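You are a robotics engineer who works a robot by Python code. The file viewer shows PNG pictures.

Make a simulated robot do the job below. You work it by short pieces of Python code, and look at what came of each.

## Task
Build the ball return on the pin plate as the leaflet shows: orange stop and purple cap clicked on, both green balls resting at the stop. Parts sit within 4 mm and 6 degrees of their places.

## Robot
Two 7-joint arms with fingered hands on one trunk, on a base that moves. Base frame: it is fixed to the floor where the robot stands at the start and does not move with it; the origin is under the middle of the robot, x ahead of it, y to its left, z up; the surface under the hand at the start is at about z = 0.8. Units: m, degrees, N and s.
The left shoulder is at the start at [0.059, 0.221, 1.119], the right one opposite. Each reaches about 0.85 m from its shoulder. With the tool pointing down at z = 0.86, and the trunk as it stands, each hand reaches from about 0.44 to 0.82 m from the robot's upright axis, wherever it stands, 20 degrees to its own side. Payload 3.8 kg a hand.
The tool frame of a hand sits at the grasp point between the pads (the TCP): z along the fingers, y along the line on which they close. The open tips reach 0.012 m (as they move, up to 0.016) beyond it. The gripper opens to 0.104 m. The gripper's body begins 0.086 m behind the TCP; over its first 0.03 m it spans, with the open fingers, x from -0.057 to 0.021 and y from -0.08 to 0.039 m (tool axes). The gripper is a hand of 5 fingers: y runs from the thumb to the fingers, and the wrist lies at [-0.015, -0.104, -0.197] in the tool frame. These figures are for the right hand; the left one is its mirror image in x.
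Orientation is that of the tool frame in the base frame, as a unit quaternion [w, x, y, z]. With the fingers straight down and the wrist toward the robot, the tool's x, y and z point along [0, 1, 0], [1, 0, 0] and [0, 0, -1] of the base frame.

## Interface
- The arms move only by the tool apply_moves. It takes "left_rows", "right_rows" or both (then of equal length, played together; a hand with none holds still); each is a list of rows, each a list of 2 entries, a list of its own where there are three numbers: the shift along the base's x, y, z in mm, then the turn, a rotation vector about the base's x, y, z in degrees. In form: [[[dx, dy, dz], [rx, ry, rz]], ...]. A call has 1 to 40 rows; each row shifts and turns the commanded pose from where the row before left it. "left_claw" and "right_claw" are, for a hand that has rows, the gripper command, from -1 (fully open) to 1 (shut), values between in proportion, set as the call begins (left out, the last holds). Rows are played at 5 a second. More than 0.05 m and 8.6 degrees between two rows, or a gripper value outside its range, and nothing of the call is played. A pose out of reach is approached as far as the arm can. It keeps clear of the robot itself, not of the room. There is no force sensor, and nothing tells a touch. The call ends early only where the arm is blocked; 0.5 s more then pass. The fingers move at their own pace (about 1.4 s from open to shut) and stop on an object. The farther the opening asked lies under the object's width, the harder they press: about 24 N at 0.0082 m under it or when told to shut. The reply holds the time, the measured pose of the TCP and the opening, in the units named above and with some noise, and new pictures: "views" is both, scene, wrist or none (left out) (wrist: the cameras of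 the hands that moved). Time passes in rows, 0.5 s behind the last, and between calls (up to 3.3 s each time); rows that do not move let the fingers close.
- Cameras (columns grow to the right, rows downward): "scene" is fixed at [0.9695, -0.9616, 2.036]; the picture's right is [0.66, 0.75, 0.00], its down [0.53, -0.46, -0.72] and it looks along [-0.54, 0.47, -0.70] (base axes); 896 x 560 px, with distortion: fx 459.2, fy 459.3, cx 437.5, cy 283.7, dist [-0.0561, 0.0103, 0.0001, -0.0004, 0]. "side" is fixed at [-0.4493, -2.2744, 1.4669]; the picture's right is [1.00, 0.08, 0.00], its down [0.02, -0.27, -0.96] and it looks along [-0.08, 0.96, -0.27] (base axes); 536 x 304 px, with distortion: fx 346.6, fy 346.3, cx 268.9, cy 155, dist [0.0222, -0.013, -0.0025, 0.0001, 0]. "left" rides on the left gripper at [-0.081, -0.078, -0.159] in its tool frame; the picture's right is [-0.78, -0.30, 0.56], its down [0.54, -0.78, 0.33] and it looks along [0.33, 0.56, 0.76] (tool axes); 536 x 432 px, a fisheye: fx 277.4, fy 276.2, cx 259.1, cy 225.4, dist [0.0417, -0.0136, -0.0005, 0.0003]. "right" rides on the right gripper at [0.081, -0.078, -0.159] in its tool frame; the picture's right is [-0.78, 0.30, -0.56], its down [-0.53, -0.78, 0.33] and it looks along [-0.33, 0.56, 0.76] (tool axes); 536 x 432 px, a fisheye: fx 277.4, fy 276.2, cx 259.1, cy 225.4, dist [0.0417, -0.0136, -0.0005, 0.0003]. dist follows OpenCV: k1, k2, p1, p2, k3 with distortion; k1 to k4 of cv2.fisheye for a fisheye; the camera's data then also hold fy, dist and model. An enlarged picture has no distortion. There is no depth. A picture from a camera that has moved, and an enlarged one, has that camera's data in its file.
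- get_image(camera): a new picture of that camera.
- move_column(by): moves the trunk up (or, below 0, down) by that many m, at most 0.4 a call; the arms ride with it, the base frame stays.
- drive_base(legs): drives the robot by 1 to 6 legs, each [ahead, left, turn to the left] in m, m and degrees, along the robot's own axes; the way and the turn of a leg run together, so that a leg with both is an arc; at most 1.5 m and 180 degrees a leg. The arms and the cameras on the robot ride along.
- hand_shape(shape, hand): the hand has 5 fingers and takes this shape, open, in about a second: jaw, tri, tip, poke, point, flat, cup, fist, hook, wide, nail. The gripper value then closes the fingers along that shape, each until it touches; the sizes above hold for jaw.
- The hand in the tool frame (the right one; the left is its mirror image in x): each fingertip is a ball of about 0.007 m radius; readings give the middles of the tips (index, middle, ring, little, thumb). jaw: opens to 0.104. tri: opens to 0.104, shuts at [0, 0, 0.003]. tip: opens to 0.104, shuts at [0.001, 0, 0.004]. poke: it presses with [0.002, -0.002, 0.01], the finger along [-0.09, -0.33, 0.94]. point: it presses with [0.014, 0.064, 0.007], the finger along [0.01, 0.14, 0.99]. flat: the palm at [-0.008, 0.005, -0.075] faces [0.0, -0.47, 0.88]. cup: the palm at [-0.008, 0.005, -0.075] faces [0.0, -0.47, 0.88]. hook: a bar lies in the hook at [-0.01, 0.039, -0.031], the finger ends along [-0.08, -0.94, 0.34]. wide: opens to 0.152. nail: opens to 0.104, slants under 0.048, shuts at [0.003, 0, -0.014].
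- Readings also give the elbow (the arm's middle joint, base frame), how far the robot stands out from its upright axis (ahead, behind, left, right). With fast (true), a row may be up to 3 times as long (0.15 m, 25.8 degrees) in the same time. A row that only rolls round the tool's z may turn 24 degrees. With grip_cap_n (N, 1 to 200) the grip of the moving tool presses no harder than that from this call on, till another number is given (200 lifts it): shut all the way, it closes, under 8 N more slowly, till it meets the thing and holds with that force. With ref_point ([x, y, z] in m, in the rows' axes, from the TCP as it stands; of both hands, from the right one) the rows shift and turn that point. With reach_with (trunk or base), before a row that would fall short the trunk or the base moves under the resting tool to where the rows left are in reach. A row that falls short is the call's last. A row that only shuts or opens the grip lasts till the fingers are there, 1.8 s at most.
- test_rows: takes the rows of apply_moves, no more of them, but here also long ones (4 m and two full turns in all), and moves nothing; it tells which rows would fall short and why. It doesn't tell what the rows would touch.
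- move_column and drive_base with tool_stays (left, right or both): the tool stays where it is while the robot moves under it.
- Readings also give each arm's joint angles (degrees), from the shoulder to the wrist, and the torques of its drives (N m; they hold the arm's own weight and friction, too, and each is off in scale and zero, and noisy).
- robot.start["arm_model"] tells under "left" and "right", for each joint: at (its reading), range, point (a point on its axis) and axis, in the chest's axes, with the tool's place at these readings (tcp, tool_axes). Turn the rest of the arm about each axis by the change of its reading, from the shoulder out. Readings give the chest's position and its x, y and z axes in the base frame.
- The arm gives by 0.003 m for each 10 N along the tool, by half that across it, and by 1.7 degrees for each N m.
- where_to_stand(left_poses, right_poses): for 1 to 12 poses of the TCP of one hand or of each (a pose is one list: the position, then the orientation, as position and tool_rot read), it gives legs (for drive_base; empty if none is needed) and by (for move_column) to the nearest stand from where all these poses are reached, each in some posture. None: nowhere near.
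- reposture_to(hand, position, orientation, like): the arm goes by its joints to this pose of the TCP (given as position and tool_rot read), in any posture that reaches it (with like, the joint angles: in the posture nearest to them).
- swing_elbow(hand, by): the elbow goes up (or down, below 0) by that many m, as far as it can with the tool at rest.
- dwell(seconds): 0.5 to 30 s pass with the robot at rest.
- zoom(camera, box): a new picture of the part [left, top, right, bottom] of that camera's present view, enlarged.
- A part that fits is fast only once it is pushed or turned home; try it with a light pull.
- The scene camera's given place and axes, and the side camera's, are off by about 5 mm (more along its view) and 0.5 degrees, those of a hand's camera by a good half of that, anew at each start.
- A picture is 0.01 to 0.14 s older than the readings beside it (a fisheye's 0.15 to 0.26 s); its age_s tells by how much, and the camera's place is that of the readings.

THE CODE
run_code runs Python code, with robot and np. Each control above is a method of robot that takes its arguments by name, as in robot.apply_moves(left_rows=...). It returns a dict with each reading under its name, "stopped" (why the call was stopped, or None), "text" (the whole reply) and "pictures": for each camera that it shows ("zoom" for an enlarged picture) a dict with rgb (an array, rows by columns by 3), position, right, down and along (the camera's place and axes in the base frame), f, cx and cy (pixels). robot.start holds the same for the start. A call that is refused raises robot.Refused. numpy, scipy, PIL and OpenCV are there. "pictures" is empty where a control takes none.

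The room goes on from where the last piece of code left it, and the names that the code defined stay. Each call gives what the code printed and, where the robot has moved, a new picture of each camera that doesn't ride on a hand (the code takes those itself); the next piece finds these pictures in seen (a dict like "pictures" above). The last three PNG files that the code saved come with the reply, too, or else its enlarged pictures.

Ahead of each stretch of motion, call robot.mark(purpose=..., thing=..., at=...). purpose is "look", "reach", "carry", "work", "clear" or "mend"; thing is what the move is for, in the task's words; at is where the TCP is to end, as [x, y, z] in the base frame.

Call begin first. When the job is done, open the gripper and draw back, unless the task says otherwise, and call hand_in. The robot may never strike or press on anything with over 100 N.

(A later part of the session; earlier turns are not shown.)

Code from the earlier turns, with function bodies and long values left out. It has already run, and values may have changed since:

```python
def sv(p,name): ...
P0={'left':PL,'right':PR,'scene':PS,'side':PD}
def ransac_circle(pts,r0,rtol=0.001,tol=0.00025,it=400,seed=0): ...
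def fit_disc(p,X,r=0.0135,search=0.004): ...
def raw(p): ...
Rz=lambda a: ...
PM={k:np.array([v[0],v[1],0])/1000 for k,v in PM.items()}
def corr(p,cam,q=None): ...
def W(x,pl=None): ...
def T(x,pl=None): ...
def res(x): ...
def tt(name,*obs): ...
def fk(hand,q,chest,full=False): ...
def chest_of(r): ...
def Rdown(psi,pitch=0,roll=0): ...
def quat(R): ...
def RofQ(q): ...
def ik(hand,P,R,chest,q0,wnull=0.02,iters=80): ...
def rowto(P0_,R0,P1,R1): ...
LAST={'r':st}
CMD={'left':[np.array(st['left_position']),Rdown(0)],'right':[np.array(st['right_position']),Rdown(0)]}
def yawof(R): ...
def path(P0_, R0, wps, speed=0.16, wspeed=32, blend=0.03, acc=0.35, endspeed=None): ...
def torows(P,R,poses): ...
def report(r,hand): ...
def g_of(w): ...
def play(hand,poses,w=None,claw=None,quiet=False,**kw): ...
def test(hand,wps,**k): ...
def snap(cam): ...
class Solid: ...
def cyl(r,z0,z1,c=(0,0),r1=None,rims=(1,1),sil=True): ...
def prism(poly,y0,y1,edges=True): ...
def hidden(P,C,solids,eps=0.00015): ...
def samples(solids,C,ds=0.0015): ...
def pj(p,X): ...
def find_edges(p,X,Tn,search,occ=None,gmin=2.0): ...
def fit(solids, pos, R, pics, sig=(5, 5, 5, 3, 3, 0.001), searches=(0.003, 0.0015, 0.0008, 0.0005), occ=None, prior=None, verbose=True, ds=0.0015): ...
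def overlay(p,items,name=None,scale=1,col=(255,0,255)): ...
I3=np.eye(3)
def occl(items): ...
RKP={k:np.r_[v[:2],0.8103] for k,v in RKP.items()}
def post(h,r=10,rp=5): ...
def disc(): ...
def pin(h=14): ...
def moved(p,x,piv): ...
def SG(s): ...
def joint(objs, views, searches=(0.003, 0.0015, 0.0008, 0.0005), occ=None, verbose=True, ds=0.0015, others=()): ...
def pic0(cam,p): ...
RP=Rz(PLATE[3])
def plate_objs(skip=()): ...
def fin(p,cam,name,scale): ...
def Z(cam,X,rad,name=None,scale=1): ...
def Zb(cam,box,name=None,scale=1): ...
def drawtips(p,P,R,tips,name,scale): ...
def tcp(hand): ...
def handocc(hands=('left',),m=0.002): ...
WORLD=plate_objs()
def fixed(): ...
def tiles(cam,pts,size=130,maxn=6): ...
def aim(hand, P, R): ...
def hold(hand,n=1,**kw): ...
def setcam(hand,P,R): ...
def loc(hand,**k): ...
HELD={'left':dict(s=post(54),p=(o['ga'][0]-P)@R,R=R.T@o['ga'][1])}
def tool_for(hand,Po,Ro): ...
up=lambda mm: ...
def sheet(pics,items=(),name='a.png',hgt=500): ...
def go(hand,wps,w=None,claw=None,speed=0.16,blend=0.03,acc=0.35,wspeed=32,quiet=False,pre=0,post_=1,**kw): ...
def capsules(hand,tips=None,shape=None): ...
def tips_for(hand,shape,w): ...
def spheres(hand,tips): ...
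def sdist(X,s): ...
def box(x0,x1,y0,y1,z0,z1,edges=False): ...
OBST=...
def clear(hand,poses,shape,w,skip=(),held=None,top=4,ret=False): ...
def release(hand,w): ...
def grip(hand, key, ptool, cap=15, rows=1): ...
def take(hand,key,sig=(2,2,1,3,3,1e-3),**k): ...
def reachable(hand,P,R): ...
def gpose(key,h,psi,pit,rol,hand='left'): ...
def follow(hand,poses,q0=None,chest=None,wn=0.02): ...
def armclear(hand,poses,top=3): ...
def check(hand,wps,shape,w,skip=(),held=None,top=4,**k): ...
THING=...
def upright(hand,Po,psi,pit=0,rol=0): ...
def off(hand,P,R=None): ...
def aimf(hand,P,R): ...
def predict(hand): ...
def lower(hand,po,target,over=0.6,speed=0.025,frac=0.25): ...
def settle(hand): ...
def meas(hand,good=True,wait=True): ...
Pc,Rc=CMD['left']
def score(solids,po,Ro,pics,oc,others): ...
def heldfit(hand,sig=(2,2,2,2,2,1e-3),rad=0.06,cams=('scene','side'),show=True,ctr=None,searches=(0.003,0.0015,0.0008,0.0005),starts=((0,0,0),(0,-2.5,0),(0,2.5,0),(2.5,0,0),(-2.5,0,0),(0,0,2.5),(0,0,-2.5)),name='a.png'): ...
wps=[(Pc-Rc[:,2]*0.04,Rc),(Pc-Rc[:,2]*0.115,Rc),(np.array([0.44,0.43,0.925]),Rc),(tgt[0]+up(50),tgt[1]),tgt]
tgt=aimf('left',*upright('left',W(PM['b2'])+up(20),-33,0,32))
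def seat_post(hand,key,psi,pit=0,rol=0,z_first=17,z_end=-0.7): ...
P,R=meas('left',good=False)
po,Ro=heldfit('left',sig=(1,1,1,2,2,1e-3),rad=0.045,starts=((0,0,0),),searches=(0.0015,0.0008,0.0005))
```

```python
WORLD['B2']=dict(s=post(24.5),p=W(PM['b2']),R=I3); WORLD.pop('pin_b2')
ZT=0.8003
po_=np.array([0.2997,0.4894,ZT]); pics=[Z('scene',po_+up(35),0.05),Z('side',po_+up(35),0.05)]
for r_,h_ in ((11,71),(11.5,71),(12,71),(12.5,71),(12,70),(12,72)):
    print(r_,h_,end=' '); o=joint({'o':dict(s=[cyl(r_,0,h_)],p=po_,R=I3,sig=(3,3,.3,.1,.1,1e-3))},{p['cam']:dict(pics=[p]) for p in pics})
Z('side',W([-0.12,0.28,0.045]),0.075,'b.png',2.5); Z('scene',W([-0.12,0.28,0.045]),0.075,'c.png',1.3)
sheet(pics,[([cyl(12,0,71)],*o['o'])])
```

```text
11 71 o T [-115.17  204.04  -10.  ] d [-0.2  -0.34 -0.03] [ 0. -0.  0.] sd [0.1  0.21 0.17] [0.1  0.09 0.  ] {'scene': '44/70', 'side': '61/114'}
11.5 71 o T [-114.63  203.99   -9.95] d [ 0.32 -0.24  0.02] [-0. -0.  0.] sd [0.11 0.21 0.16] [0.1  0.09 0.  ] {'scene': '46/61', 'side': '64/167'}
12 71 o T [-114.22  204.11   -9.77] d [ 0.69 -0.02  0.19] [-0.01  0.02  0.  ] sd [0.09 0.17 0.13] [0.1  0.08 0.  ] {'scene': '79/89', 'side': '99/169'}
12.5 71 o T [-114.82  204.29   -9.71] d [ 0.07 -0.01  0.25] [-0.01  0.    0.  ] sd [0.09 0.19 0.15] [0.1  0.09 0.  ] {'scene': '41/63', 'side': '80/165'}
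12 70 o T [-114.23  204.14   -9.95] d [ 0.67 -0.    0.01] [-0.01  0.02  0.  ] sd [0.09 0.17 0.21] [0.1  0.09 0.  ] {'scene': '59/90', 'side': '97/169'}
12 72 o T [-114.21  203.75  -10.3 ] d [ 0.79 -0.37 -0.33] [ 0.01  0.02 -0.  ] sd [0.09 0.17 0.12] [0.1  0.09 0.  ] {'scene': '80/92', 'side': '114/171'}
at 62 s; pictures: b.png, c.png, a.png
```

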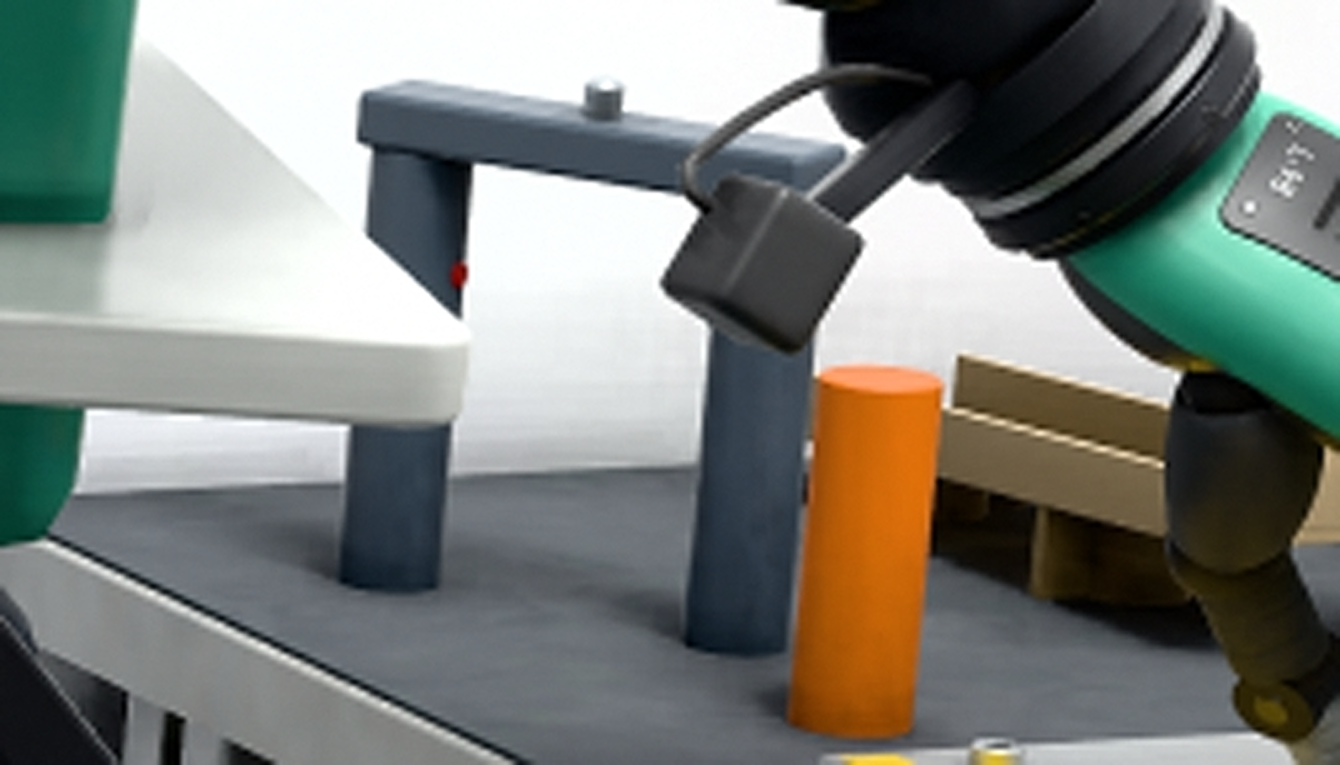

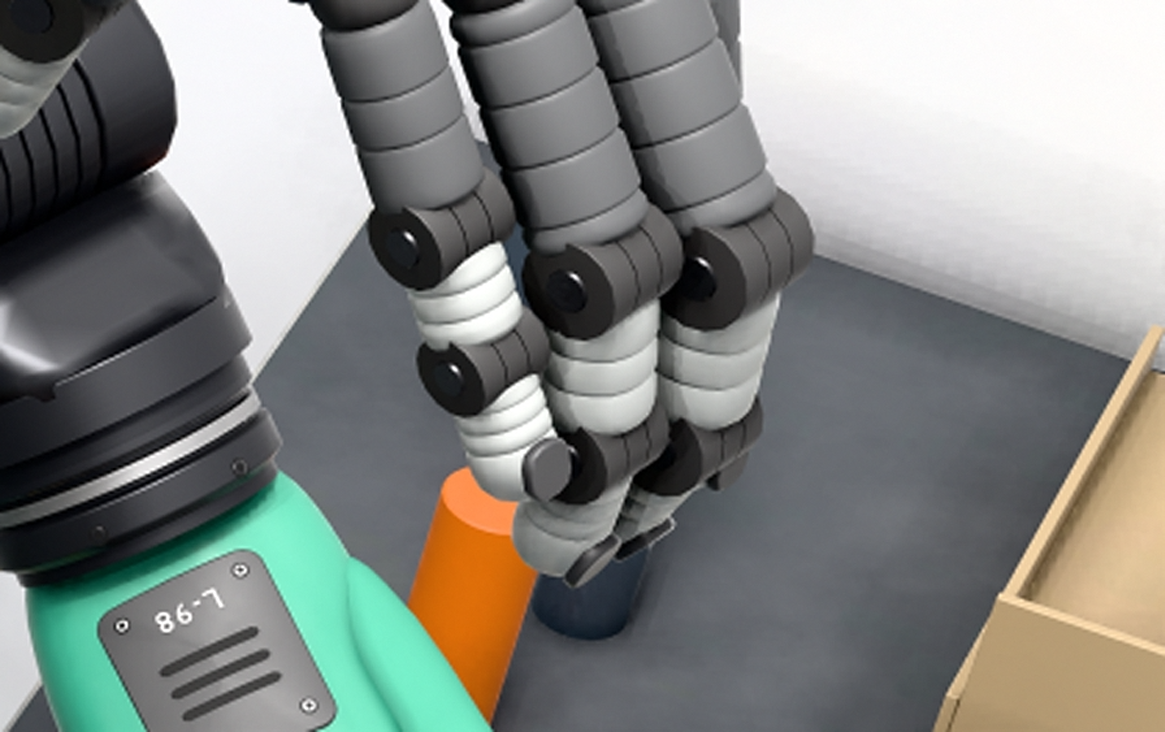

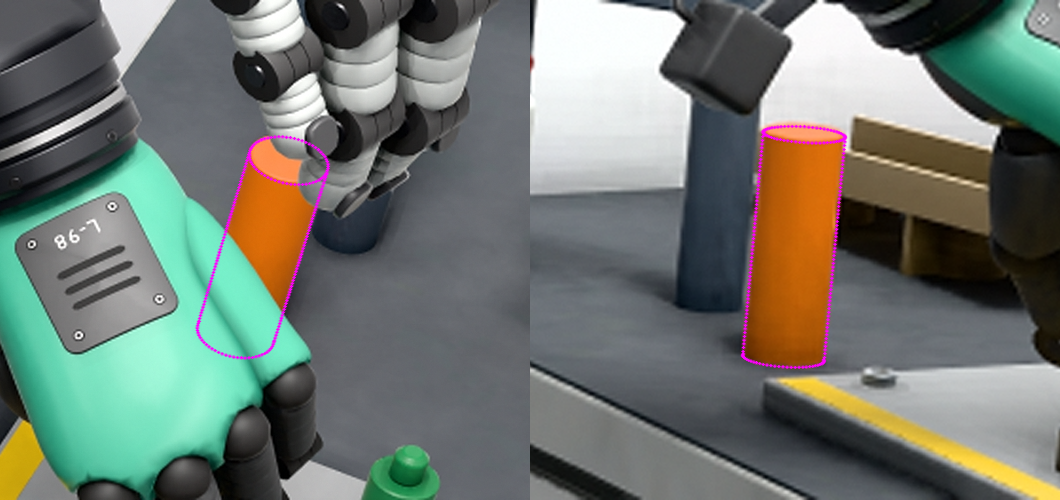

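```python
OBST.pop('orange'); WORLD['stop']=dict(s=[cyl(12,0,72)],p=W([-0.1142,0.204,-0.010]),R=I3)
gate_s=[cyl(10,0,93,c=(40,0),rims=(1,0)),cyl(10,0,93,c=(-40,0),rims=(1,0)),box(-50,50,-11,11,93,103,True),cyl(4,103,111,rims=(0,1))]
ga_=W([-0.1012,0.2734,-0.01]); gb_=W([-0.1447,0.3426,-0.01]); dd=gb_-ga_
OBST['gate0']=dict(s=gate_s,p=(ga_+gb_)/2,R=Rz(np.arctan2(dd[1],dd[0]))); print(np.degrees(np.arctan2(dd[1],dd[0])),np.linalg.norm(dd))
for psi in (-60,-45,-30,-15,0,15):
    Pg,Rg=gpose('stop',59,psi,0,0); print(psi,reachable('left',Pg,Rg)[:90]); clear('left',[(Pg+up(60),Rg),(Pg,Rg)],'tri',0.038,skip=('stop',),top=2)
    Pp=W(PM['o'])+up(62); print('   place',reachable('left',Pp,Rg)[:90]); clear('left',[(Pp+up(60),Rg),(Pp,Rg)],'tri',0.038,skip=('pin_o',),top=2); armclear('left',path(*CMD['left'],[(Pp,Rg)]))
```

```text
137.36968184604245 0.08173671145819363
-60 every row is in reach
clear: hand-gate0 12.5 @0.50 [5, -35, -16]; hand-chuteA 42.2 @0.88 [51, 16, -38]
   place every row is in reach
clear: hand-B1 20.5 @1.00 [0, -26, 2]; hand-pin_r2 42.4 @1.00 [9, 26, 4]
arm: [(122, 'wall'), (135, 'gate0'), (146, 'plate')] end q [  3.  49. -11. 112.  71. -67. -39.] elbowT [-365.  218.  239.] max err 0.0000 min margin 20
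-45 every row is in reach
clear: hand-gate0 21.5 @0.38 [5, -35, -16]; hand-chuteA 38.6 @1.00 [51, 16, -38]
   place every row is in reach
clear: hand-B1 23.3 @1.00 [0, -26, 2]; hand-pin_r2 39.4 @1.00 [9, 26, 4]
arm: [(137, 'wall'), (139, 'gate0'), (147, 'plate')] end q [ -3.  43.  -6. 118.  57. -67. -24.] elbowT [-393.  206.  219.] max err 0.0000 min margin 19
-30 every row is in reach
clear: hand-gate0 20.8 @1.00 [36, -7, -56]; hand-chuteA 42.5 @1.00 [51, 16, -38]
   place every row is in reach
clear: hand-B1 27.5 @1.00 [0, -26, 2]; hand-pin_r2 37.6 @1.00 [9, 26, 4]
arm: [(140, 'gate0'), (145, 'wall'), (146, 'plate')] end q [ -7.  34.  -2. 123.  41. -70. -10.] elbowT [-421.  179.  192.] max err 0.0000 min margin 19
-15 every row is in reach
clear: hand-gate0 11.6 @1.00 [41, -4, -43]; hand-plate 48.6 @1.00 [-9, 26, 3]
   place every row is in reach
clear: hand-B1 32.6 @1.00 [0, -26, 2]; hand-pin_r2 37.0 @1.00 [9, 26, 4]
arm: [(140, 'gate0'), (145, 'plate'), (147, 'wall')] end q [ -9.  24.  -1. 126.  25. -74.   1.] elbowT [-446.  140.  169.] max err 0.0000 min margin 17
0 every row is in reach
clear: hand-gate0 5.9 @0.88 [41, -4, -43]; hand-chuteA 44.2 @0.88 [14, 46, -33]
   place every row is in reach
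clear: hand-pin_r2 37.5 @1.00 [9, 26, 4]; hand-B1 38.0 @1.00 [0, -26, 2]
arm: [(141, 'gate0'), (145, 'plate'), (148, 'wall')] end q [-10.  14.  -2. 128.   8. -77.  10.] elbowT [-465.   95.  153.] max err 0.0000 min margin 16
15 every row is in reach
clear: hand-gate0 -0.7 @1.00 [51, 16, -38]; hand-chuteA 41.3 @1.00 [9, 46, -33]
   place every row is in reach
clear: hand-B1 37.0 @1.00 [9, 26, 4]; hand-pin_r2 37.6 @1.00 [-9, 26, 3]
arm: [(141, 'gate0'), (144, 'plate'), (149, 'wall')] end q [ -9.   6.  -4. 128.  -8. -81.  21.] elbowT [-475.   56.  146.] max err 0.0000 min margin 15
at 62 s; pictures: scene, side
```

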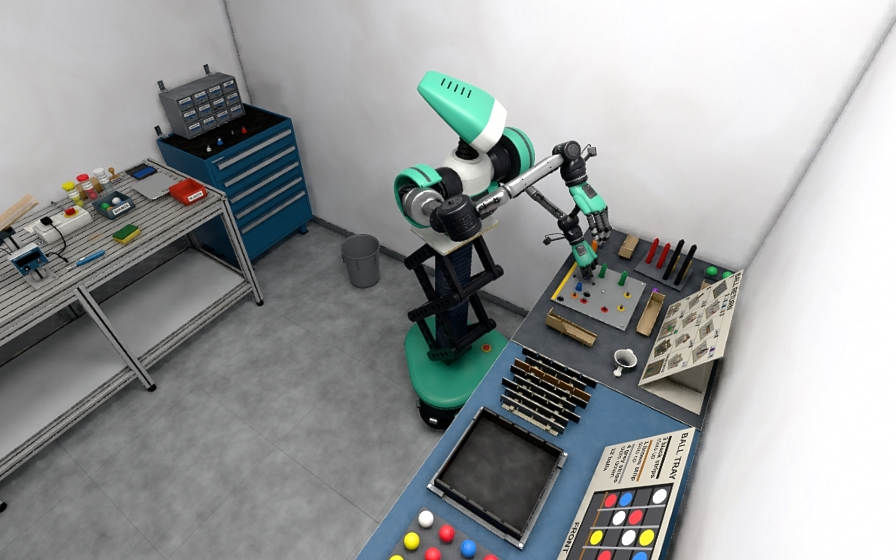

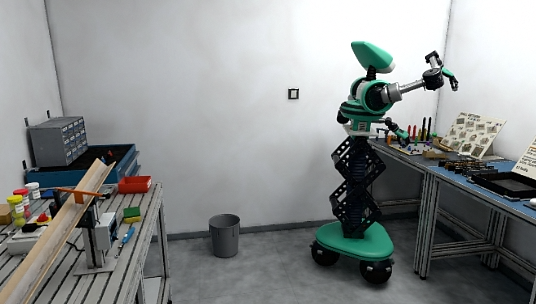

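```python
def gpose(key,h,psi,pit,rol,yo=-0.5):
    Rg=Rdown(psi,pit,rol); return WORLD[key]['p']+up(h)-Rg@np.array([0,yo/1000,0.003]),Rg
Pc,Rc=CMD['left']; Pg,Rg=gpose('stop',58,-33,0,0); tg=aimf('left',Pg,Rg)
wps=[(Pc+up(45),Rc),(np.array([0.335,0.40,0.915]),Rdown(-33,0,12)),(tg[0]+up(50),tg[1]),tg]
if check('left',wps,'tri',0.040,blend=0.03,top=6):
    release('left',0.032); THING='orange stop'
    robot.mark(purpose='reach',thing=THING,at=Pg.tolist())
    go('left',wps,w=0.040,blend=0.03,acc=0.25,post_=0)
    P,R=meas('left'); e=(Pg-P)@R*1000; print('err in tool',e.round(1))
    sheet([Z('left',P-up(20),0.07),Z('scene',P,0.07),Z('side',P,0.07)],[(WORLD['stop']['s'],WORLD['stop']['p'],I3)])
```

```text
clear: hand-plate 1.3 @0.00 [-9, 27, 3]; hand-pin_p1 3.6 @0.00 [9, 32, -1]; hand-stop 6.3 @0.94 [-9, 27, 3]; hand-B2 9.6 @0.00 [0, -27, 2]; hand-table 11.3 @0.00 [-9, 27, 3]; hand-B1 18.6 @0.00 [-15, 40, -35]
arm: [(96, 'wall'), (99, 'gate0'), (143, 'plate')] end q [-29.  37.  42. 103.  79. -74. -59.] elbowT [-497.  230.  238.] max err 0.0000 min margin 13
11 rows: every row is in reach
t 65.9 stopped None | P [0.2984 0.4927 0.8602] T [-115.3  207.8   49.9] yaw -33.0 | meas-cmd mm [-0.5  1.1  0.5] deg [-0.01  0.06 -0.02] | grip 0.0389
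  q [-38.4, 44.9, 40.5, 102.6, 86.9, -65.5, -57.6] tau [2.45, 7.73, 6.86, 4.27, 0.5, 0.48, -0.05] elbowT [-501.  257.  279.] chest [-0.0161, -0.0002, 1.2494]
loc left T [-113.48  204.95   51.06] true-cmd [ 2.03 -1.22  1.58] [-0.16 -0.06  0.03] true-read [ 2.28 -2.32  0.82] step [-0.23  0.14  0.43] [-0.06 -0.05  0.02] 5 tiles
err in tool [-1.2  0.7  0.1]
at 66 s; pictures: scene, side, a.png
```

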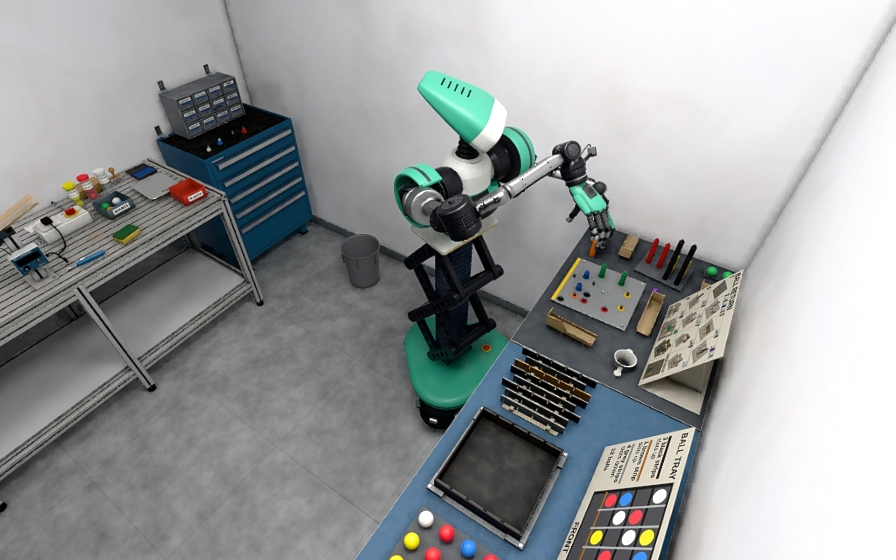

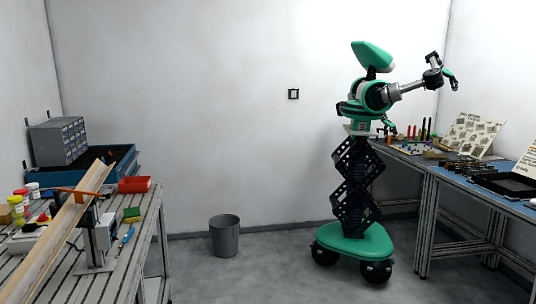

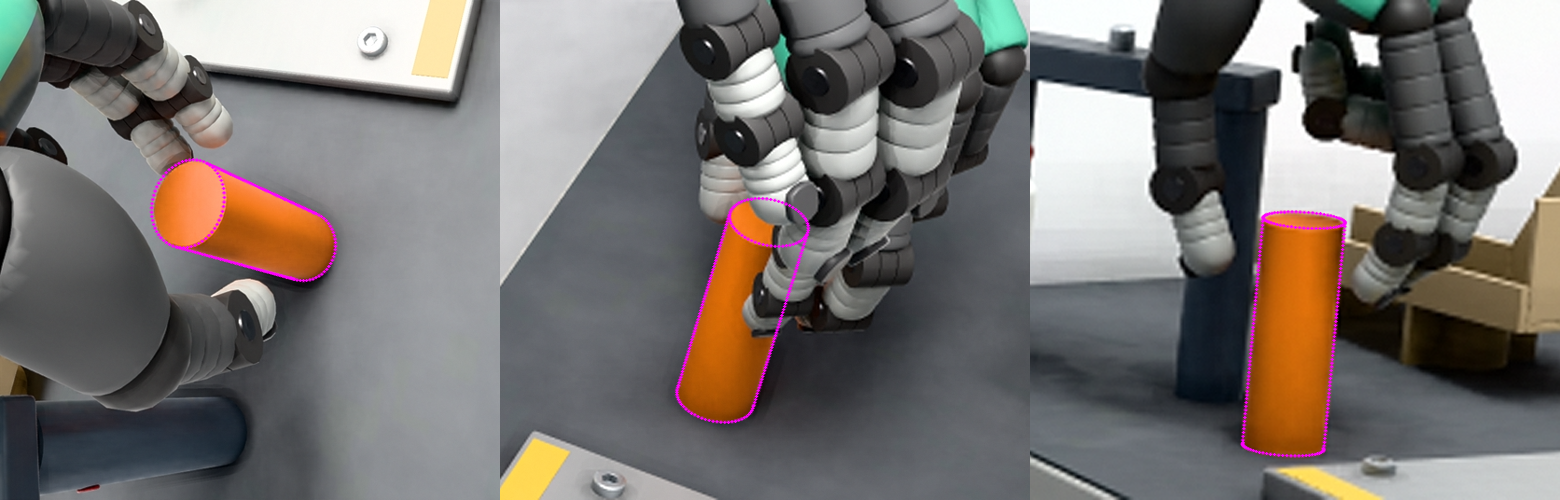

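```python
sv(P0['left'],'b.png')
r=hold('left',1,claw=1,grip_cap_n=24); print(r['left_fingertips'])
po,Ro=take('left','stop',sig=(2,2,1,4,4,1e-3),rad=0.06,name='c.png')
Pc,Rc=CMD['left']
tgt=aimf('left',*upright('left',W(PM['o'])+up(20),-25))
wps=[(Pc+up(50),Rc),(W([-0.125,0.06,0.122]),Rdown(-30)),(tgt[0]+up(38),tgt[1]),tgt]
if check('left',wps,'tri',0.018,held=HELD['left'],blend=0.03,top=8) and r['left_grip_width']>0.012:
    robot.mark(purpose='carry',thing=THING,at=tgt[0].tolist())
    go('left',wps,blend=0.03,post_=0)
    P,R=meas('left'); po,Ro=heldfit('left',sig=(2,2,2,4,4,1e-3),rad=0.065); print('off pin',(T(po)-PM['o'])*1000)
```

```text
t 67.9 stopped None | P [0.2985 0.4926 0.8605] T [-115.2  207.7   50.2] yaw -33.0 | meas-cmd mm [-0.4  1.   0.8] deg [-0.11  0.   -0.02] | grip 0.018
  q [-38.5, 44.9, 40.5, 102.7, 86.9, -65.4, -57.5] tau [2.04, 7.82, 6.75, 4.05, 0.59, 0.51, -0.05] elbowT [-501.  257.  279.] chest [-0.016, -0.0002, 1.2494]
[[-0.0088, 0.0171, 0.0046], [0.0092, 0.014, 0.0042], [0.0252, -0.0077, -0.0564], [0.0359, -0.0088, -0.0624], [-0.0002, -0.0166, 0.0037]]
loc left T [-113.41  204.72   51.32] true-cmd [ 2.16 -1.43  1.85] [-0.18 -0.09  0.06] true-read [ 2.51 -2.42  1.09] step [-0.   -0.6   0.44] [-0.02 -0.04  0.03] 4 tiles
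held T [-114.38  203.92  -10.02] d [ 0.   -0.02 -0.05] [-0.02  0.01 -0.  ] sd [0.08 0.08 0.12] [0.12 0.13 0.  ] {'left': '101/108', 'scene': '83/114', 'side': '76/136'}
held in tool [-1.25 -0.18 61.35] tilt(T) [-0.78  1.15] yawT -15.21 score 282/371
clear: part-table -2.1 @0.00 [1, -12, 62]; part-pin_o 5.9 @1.00 [-4, 12, 61]; part-plate 18.0 @1.00 [-11, -7, 61]; part-B1 18.8 @1.00 [9, -7, 62]; hand-gate0 20.1 @0.00 [36, -7, -56]; part-pin_r2 25.8 @1.00 [5, 10, 61]; part-B2 30.8 @0.58 [9, 7, 61]; part-pin_k1 32.0 @1.00 [10, 2, 61]
arm: [(96, 'wall'), (99, 'gate0'), (165, 'chuteA')] end q [ -5.  43.  -6. 125.  40. -69.   3.] elbowT [-401.  207.  219.] max err 0.0000 min margin 12
15 rows: every row is in reach
t 71.3 stopped None | P [0.4014 0.2253 0.8917] T [-86.1 -77.2  81.4] yaw -25.3 | meas-cmd mm [-0.9 -1.6  2. ] deg [-0.22  0.32 -0.25] | grip 0.0145
  q [-2.3, 54.9, -13.1, 125.9, 43.8, -61.6, 12.2] tau [6.69, 6.34, 6.3, 5.01, -0.11, 0.88, -0.06] elbowT [-375.  239.  259.] chest [-0.0148, 0.0006, 1.2492]
loc left T [-84.05 -78.34  81.33] true-cmd [ 1.33 -2.12  1.9 ] [-0.11  0.21 -0.11] true-read [ 2.13 -0.65 -0.51] step [-0.56 -0.18 -0.69] [ 0.01  0.03 -0.17] 3 tiles
held T [-90.58 -81.51  19.96] d [-0.13 -0.05 -0.29] [-0.11  0.34 -0.  ] sd [0.08 0.09 0.12] [0.12 0.11 0.  ] {'left': '101/120', 'scene': '94/110', 'side': '53/131'}
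held in tool [-6.84 -1.54 61.4 ] tilt(T) [4.54 1.16] yawT -7.50 score 271/378
off pin [-5.5818 -4.0135 19.9597]
at 72 s; pictures: scene, side, b.png, c.png, a.png
```

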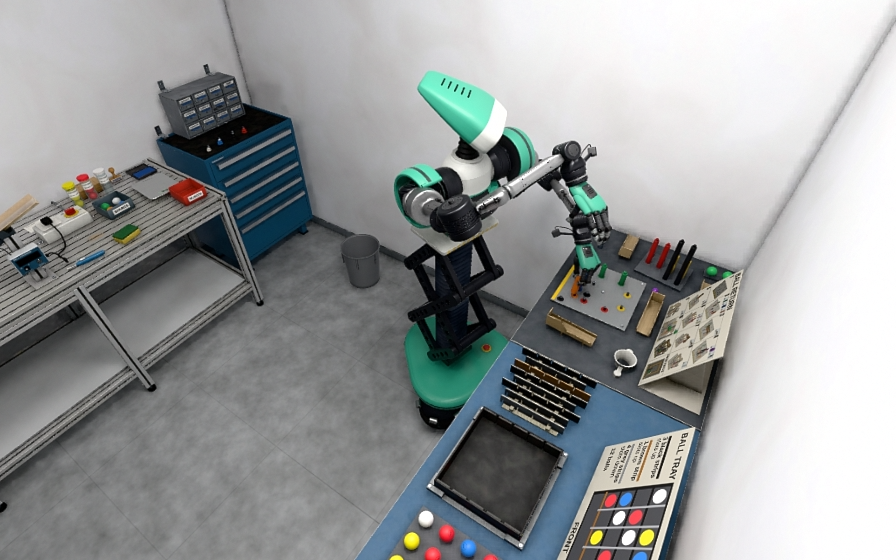

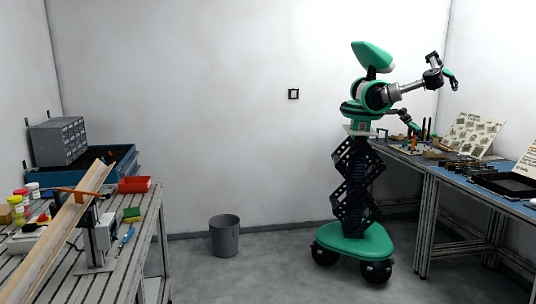

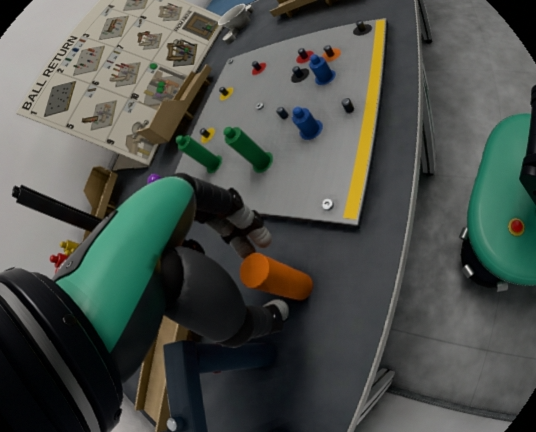

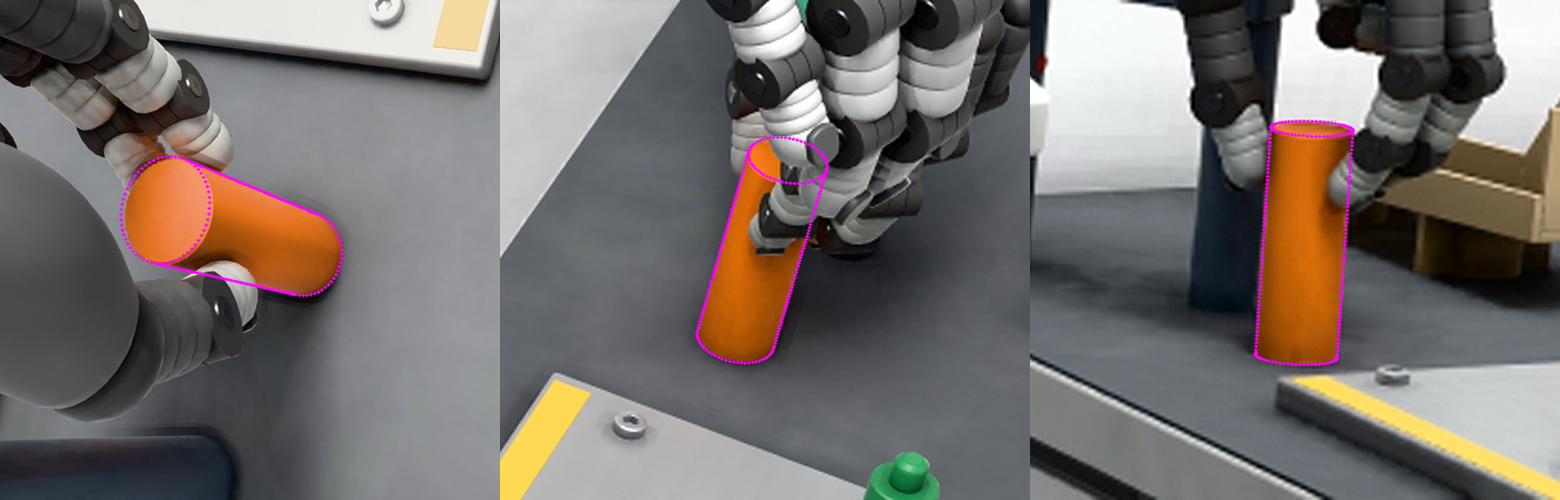

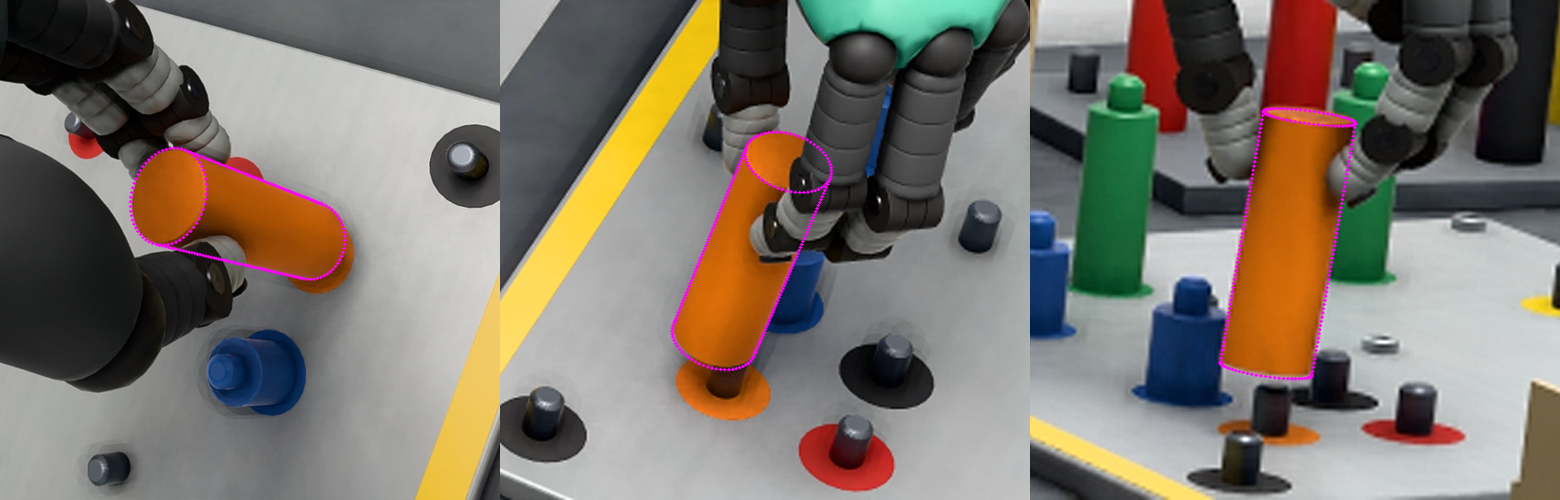

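```python
a1=aim('left',*upright('left',W(PM['o'])+up(17.5),-25))
robot.mark(purpose='carry',thing=THING,at=(a1[0]-up(17.5)).tolist())
go('left',[a1],speed=0.025,acc=0.2,wspeed=12,post_=0)
P,R=meas('left'); po,Ro=heldfit('left',sig=(2,2,2,4,4,1e-3),rad=0.065); print('off pin',(T(po)-PM['o'])*1000, LAST['r']['left_fingertips'])
```

```text
t 72.8 stopped None | P [0.402  0.2289 0.8893] T [-84.5 -73.9  79. ] yaw -24.8 | meas-cmd mm [-0.2 -0.8  1.7] deg [-0.07 -0.15  0.13] | grip 0.0162
  q [-6.0, 54.9, -12.3, 128.3, 36.5, -58.7, 14.1] tau [6.57, 5.83, 5.93, 5.24, -0.25, 0.85, -0.07] elbowT [-389.  244.  263.] chest [-0.015, 0.0006, 1.2492]
loc left T [-82.8  -75.51  79.42] true-cmd [ 1.85 -1.91  2.08] [ 0.01 -0.09  0.12] true-read [ 2.1  -1.09  0.48] step [ 0.15  0.17 -0.19] [ 0.12 -0.3   0.22] 3 tiles
held T [-80.9  -74.38  18.18] d [ 0.03 -0.   -0.08] [-0.02 -0.02 -0.  ] sd [0.08 0.08 0.11] [0.11 0.11 0.  ] {'left': '123/129', 'scene': '91/119', 'side': '90/144'}
held in tool [-2.45 -1.03 61.22] tilt(T) [-3.35 -2.05] yawT -7.16 score 321/394
off pin [ 4.1031  3.1203 18.1845] [[-0.0083, 0.0152, 0.0029], [0.01, 0.0125, 0.0031], [0.0245, -0.0037, -0.0657], [0.0373, -0.0052, -0.0706], [0.0006, -0.0166, 0.0037]]
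at 73 s; pictures: scene, side, a.png
```

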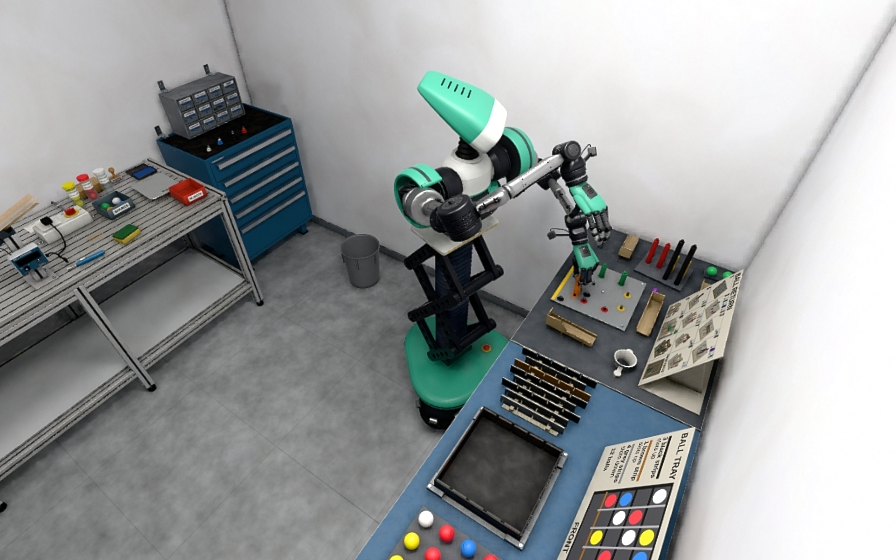

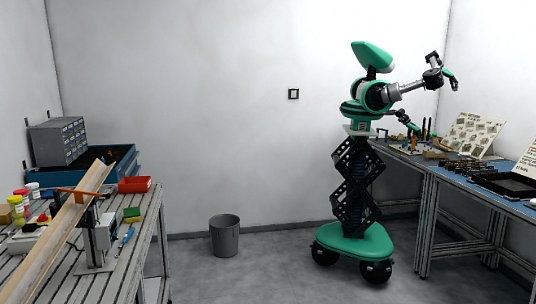

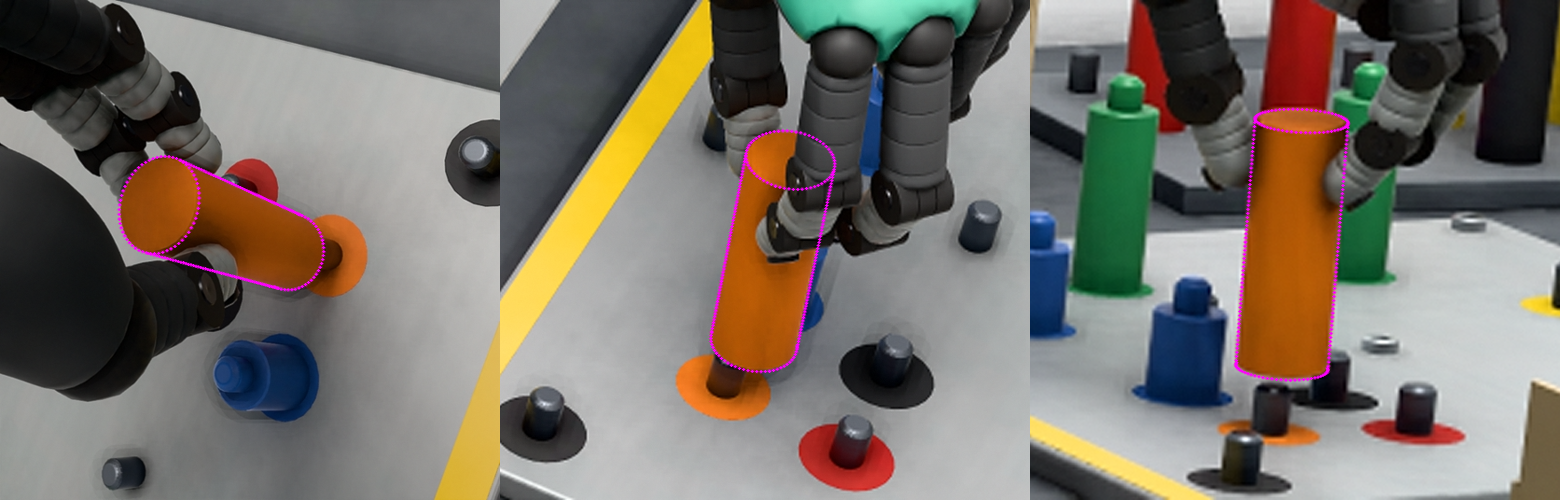

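```python
for i in range(4):
    P,R=meas('left',good=False); po,Ro=heldfit('left',sig=(2,2,2,4,4,1e-3),rad=0.065,starts=((0,0,0),(3,0,0),(-3,0,0))); print('off pin',(T(po)-PM['o'])*1000, LAST['r']['left_grip_width'],LAST['r']['left_fingertips'])
```

```text
loc left T [-82.81 -75.52  79.5 ] true-cmd [ 1.84 -1.92  2.16] [ 0.01 -0.09  0.13] true-read [ 2.09 -1.11  0.47] step [-0.    0.17 -0.05] [ 0.05 -0.11  0.09] 3 tiles
held T [-80.81 -74.45  18.1 ] d [ 0.01  0.   -0.04] [-0.01 -0.    0.  ] sd [0.08 0.09 0.11] [0.11 0.1  0.  ] {'left': '125/128', 'scene': '86/119', 'side': '80/144'}
held in tool [-2.45 -0.92 61.39] tilt(T) [-3.33 -1.98] yawT -7.14 score 310/394
off pin [ 4.188   3.0485 18.0964] 0.0162 [[-0.0083, 0.0152, 0.0029], [0.01, 0.0125, 0.0031], [0.0245, -0.0037, -0.0657], [0.0373, -0.0052, -0.0706], [0.0006, -0.0166, 0.0037]]
loc left T [-82.81 -75.53  79.5 ] true-cmd [ 1.84 -1.94  2.15] [ 0.02 -0.09  0.13] true-read [ 2.09 -1.12  0.46] step [0.03 0.06 0.01] [ 0.05 -0.11  0.09] 3 tiles
held T [-80.36 -74.49  18.26] d [0. 0. 0.] [ 0. -0.  0.] sd [0.08 0.08 0.1 ] [0.11 0.11 0.  ] {'left': '113/127', 'scene': '116/122', 'side': '85/142'}
held in tool [-2.17 -0.54 61.25] tilt(T) [-3.81 -1.86] yawT -7.14 score 316/392
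off pin [ 4.6381  3.0052 18.2625] 0.0154 [[-0.0092, 0.0147, 0.0024], [0.01, 0.0125, 0.0031], [0.0245, -0.0037, -0.0657], [0.0373, -0.0052, -0.0706], [0.0002, -0.0172, 0.0026]]
loc left T [-82.81 -75.52  79.48] true-cmd [ 1.84 -1.92  2.14] [ 0.01 -0.08  0.13] true-read [ 2.09 -1.1   0.44] step [ 0.09 -0.02  0.1 ] [ 0.05 -0.1   0.09] 3 tiles
held T [-80.   -75.11  18.36] d [ 0.   -0.02  0.04] [-0.02 -0.03  0.  ] sd [0.08 0.09 0.11] [0.12 0.13 0.  ] {'left': '109/120', 'scene': '96/120', 'side': '98/140'}
held in tool [-2.4   0.15 61.14] tilt(T) [-4.37 -0.82] yawT -7.07 score 316/381
off pin [ 5.0023  2.3941 18.3572] 0.0154 [[-0.0092, 0.0147, 0.0024], [0.01, 0.0125, 0.0031], [0.0245, -0.0037, -0.0657], [0.0373, -0.0052, -0.0706], [0.0002, -0.0172, 0.0026]]
loc left T [-82.82 -75.52  79.47] true-cmd [ 1.83 -1.93  2.13] [ 0.02 -0.08  0.13] true-read [ 2.08 -1.11  0.43] step [ 0.09  0.02 -0.  ] [ 0.05 -0.11  0.1 ] 3 tiles
held T [-80.   -75.11  18.27] d [ 0.   -0.02 -0.  ] [-0.02  0.01  0.  ] sd [0.08 0.09 0.12] [0.12 0.12 0.  ] {'left': '109/120', 'scene': '94/120', 'side': '106/140'}
held in tool [-2.41  0.14 61.22] tilt(T) [-4.32 -0.83] yawT -7.07 score 316/381
off pin [ 4.9971  2.3905 18.2715] 0.0154 [[-0.0092, 0.0147, 0.0024], [0.01, 0.0125, 0.0031], [0.0245, -0.0037, -0.0657], [0.0373, -0.0052, -0.0706], [0.0002, -0.0172, 0.0026]]
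at 75 s; pictures: scene, side, a.png
```

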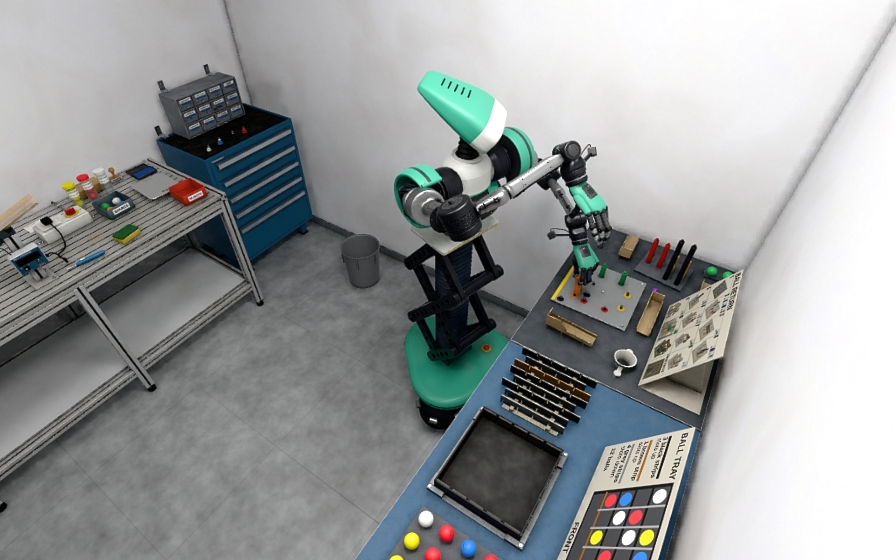

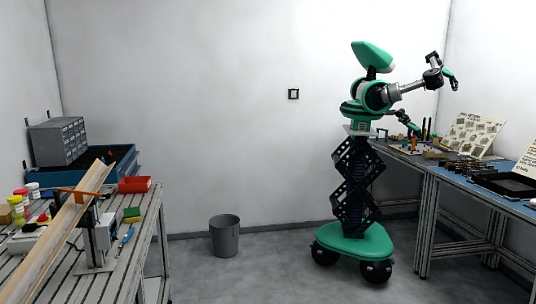

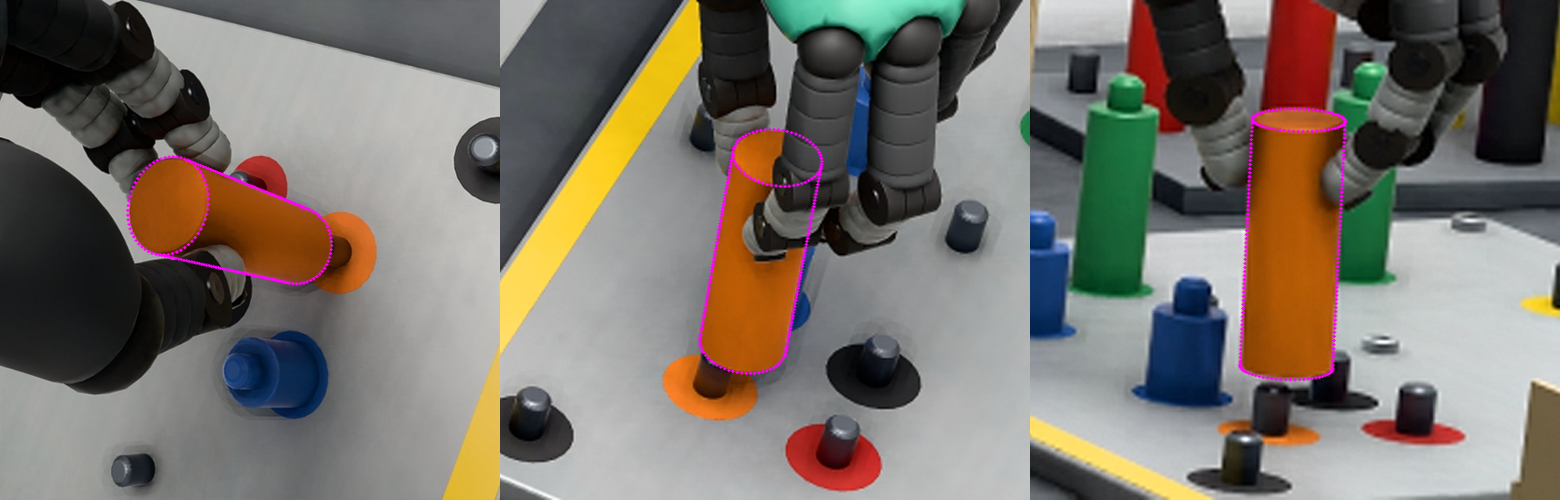

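```python
a1=aim('left',*upright('left',W(PM['o'])+up(16.5),-25))
go('left',[a1],speed=0.025,acc=0.2,wspeed=12,post_=0)
P,R=meas('left'); po,Ro=heldfit('left',sig=(2,2,2,4,4,1e-3),rad=0.065); print('off pin',(T(po)-PM['o'])*1000, LAST['r']['left_fingertips'])
```

```text
t 76.3 stopped None | P [0.4014 0.228  0.8878] T [-85.4 -74.6  77.5] yaw -24.9 | meas-cmd mm [-0.9 -0.2  1.9] deg [0.13 0.09 0.22] | grip 0.0154
  q [-2.3, 54.6, -13.6, 125.7, 42.3, -61.6, 12.6] tau [7.88, 5.66, 5.95, 4.95, -0.18, 0.87, -0.06] elbowT [-378.  237.  262.] chest [-0.0148, 0.0006, 1.2492]
loc left T [-82.96 -76.66  77.23] true-cmd [ 1.96 -1.51  1.62] [0.3  0.03 0.3 ] true-read [ 2.54 -1.34 -0.51] step [ 0.38  0.14 -0.49] [0.34 0.   0.27] 3 tiles
held T [-84.77 -76.7   16.11] d [ 0.   -0.   -0.01] [-0.02 -0.01  0.  ] sd [0.08 0.08 0.09] [0.12 0.12 0.  ] {'left': '95/124', 'scene': '115/123', 'side': '108/143'}
held in tool [-2.31  0.11 61.11] tilt(T) [ 0.29 -0.52] yawT -7.04 score 322/393
off pin [ 0.2317  0.7976 16.1067] [[-0.0092, 0.0147, 0.0024], [0.01, 0.0125, 0.0031], [0.0245, -0.0037, -0.0657], [0.0373, -0.0052, -0.0706], [0.0002, -0.0172, 0.0026]]
at 77 s; pictures: scene, side, a.png
```

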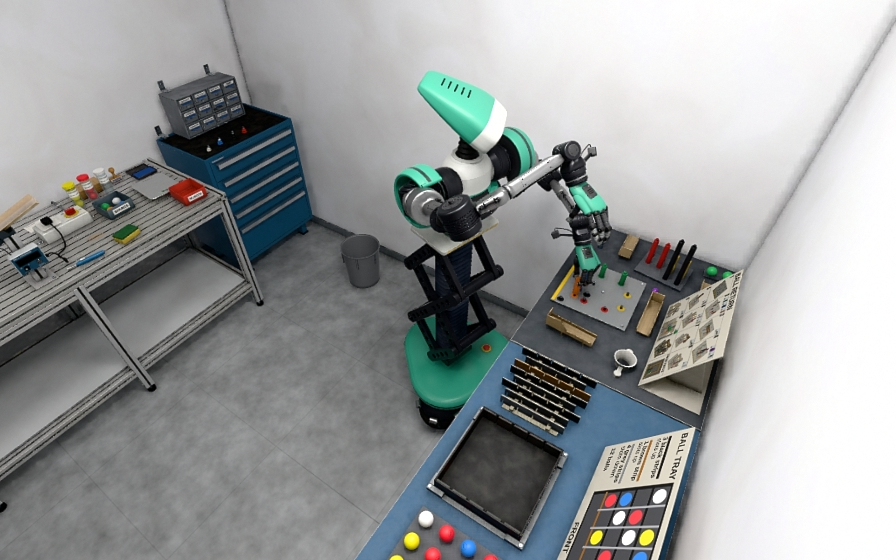

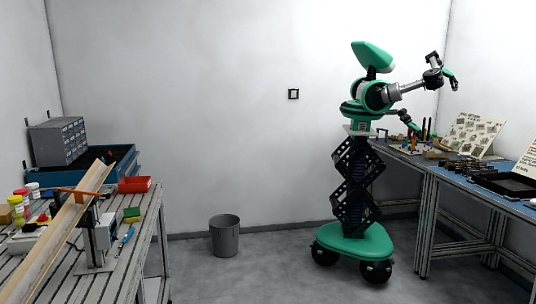

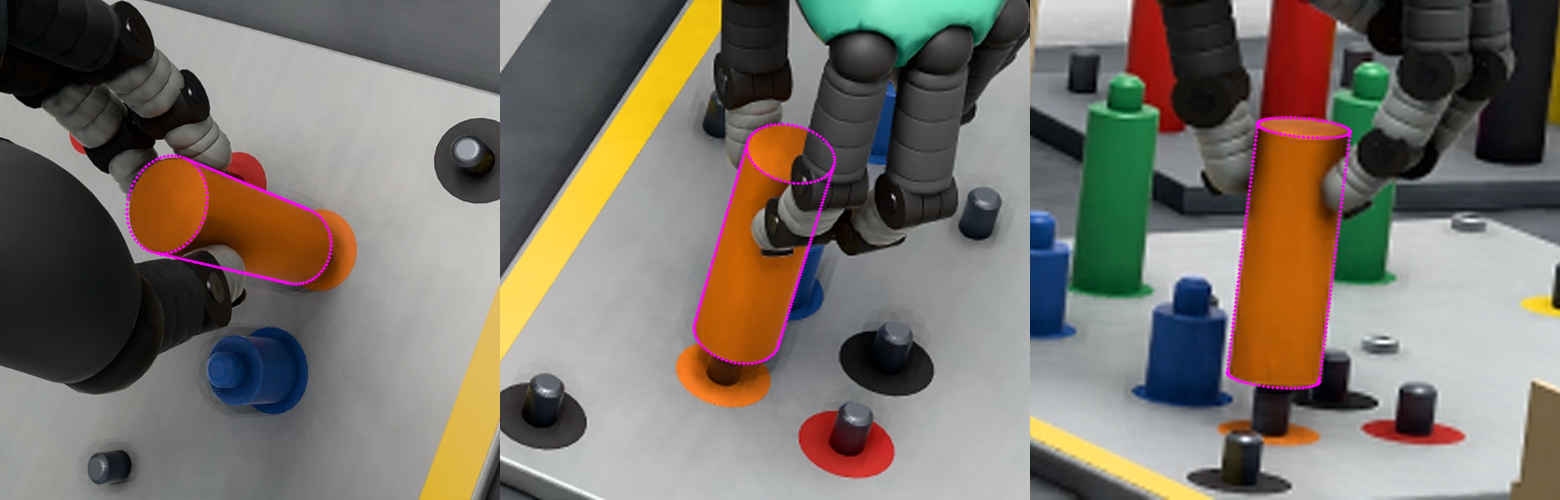

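```python
robot.mark(purpose='work',thing=THING,at=(CMD['left'][0]-up(17)).tolist())
tau0=np.array(LAST['r']['left_joint torques'])
lower('left',po,W(PM['o']),over=1.5,frac=0.1)
P,R=meas('left',good=False); po,Ro=heldfit('left',sig=(2,2,4,4,4,1e-3),rad=0.065,starts=((0,0,0),(0,0,-2),(0,0,-4),(0,0,-6))); print('off pin',(T(po)-PM['o'])*1000, LAST['r']['left_fingertips'])
```

```text
t 78.5 stopped None | P [0.4017 0.2291 0.8711] T [-84.8 -73.6  60.8] yaw -24.9 | meas-cmd mm [-0.6  1.8  2.8] deg [ 0.32 -0.2   0.22] | grip 0.0153
  q [-2.9, 53.5, -15.0, 123.9, 40.3, -59.5, 12.1] tau [5.36, 5.11, 4.68, 4.55, 0.04, 0.63, 0.0] elbowT [-381.  234.  255.] chest [-0.0149, 0.0009, 1.2492]
loc left T [-81.95 -76.6   61.03] true-cmd [ 2.93 -0.36  3.03] [ 0.19 -0.14  0.04] true-read [ 3.3  -2.33  0.19] step [1.13 0.13 0.7 ] [ 0.12 -0.19 -0.09] 3 tiles
held T [-84.77 -77.49  -0.42] d [-0.02 -0.01 -0.01] [-0.01  0.02 -0.  ] sd [0.09 0.09 0.1 ] [0.11 0.11 0.  ] {'left': '120/124', 'scene': '76/119', 'side': '95/125'}
held in tool [-3.59 -0.33 61.41] tilt(T) [-0.08 -0.1 ] yawT -7.30 score 297/372
off pin [ 0.2252  0.014  -0.4163] [[-0.0087, 0.014, 0.0026], [0.0081, 0.0129, 0.0026], [0.0245, -0.0037, -0.0657], [0.0373, -0.0052, -0.0706], [0.0003, -0.0169, 0.0026]]
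at 79 s; pictures: scene, side, a.png
```

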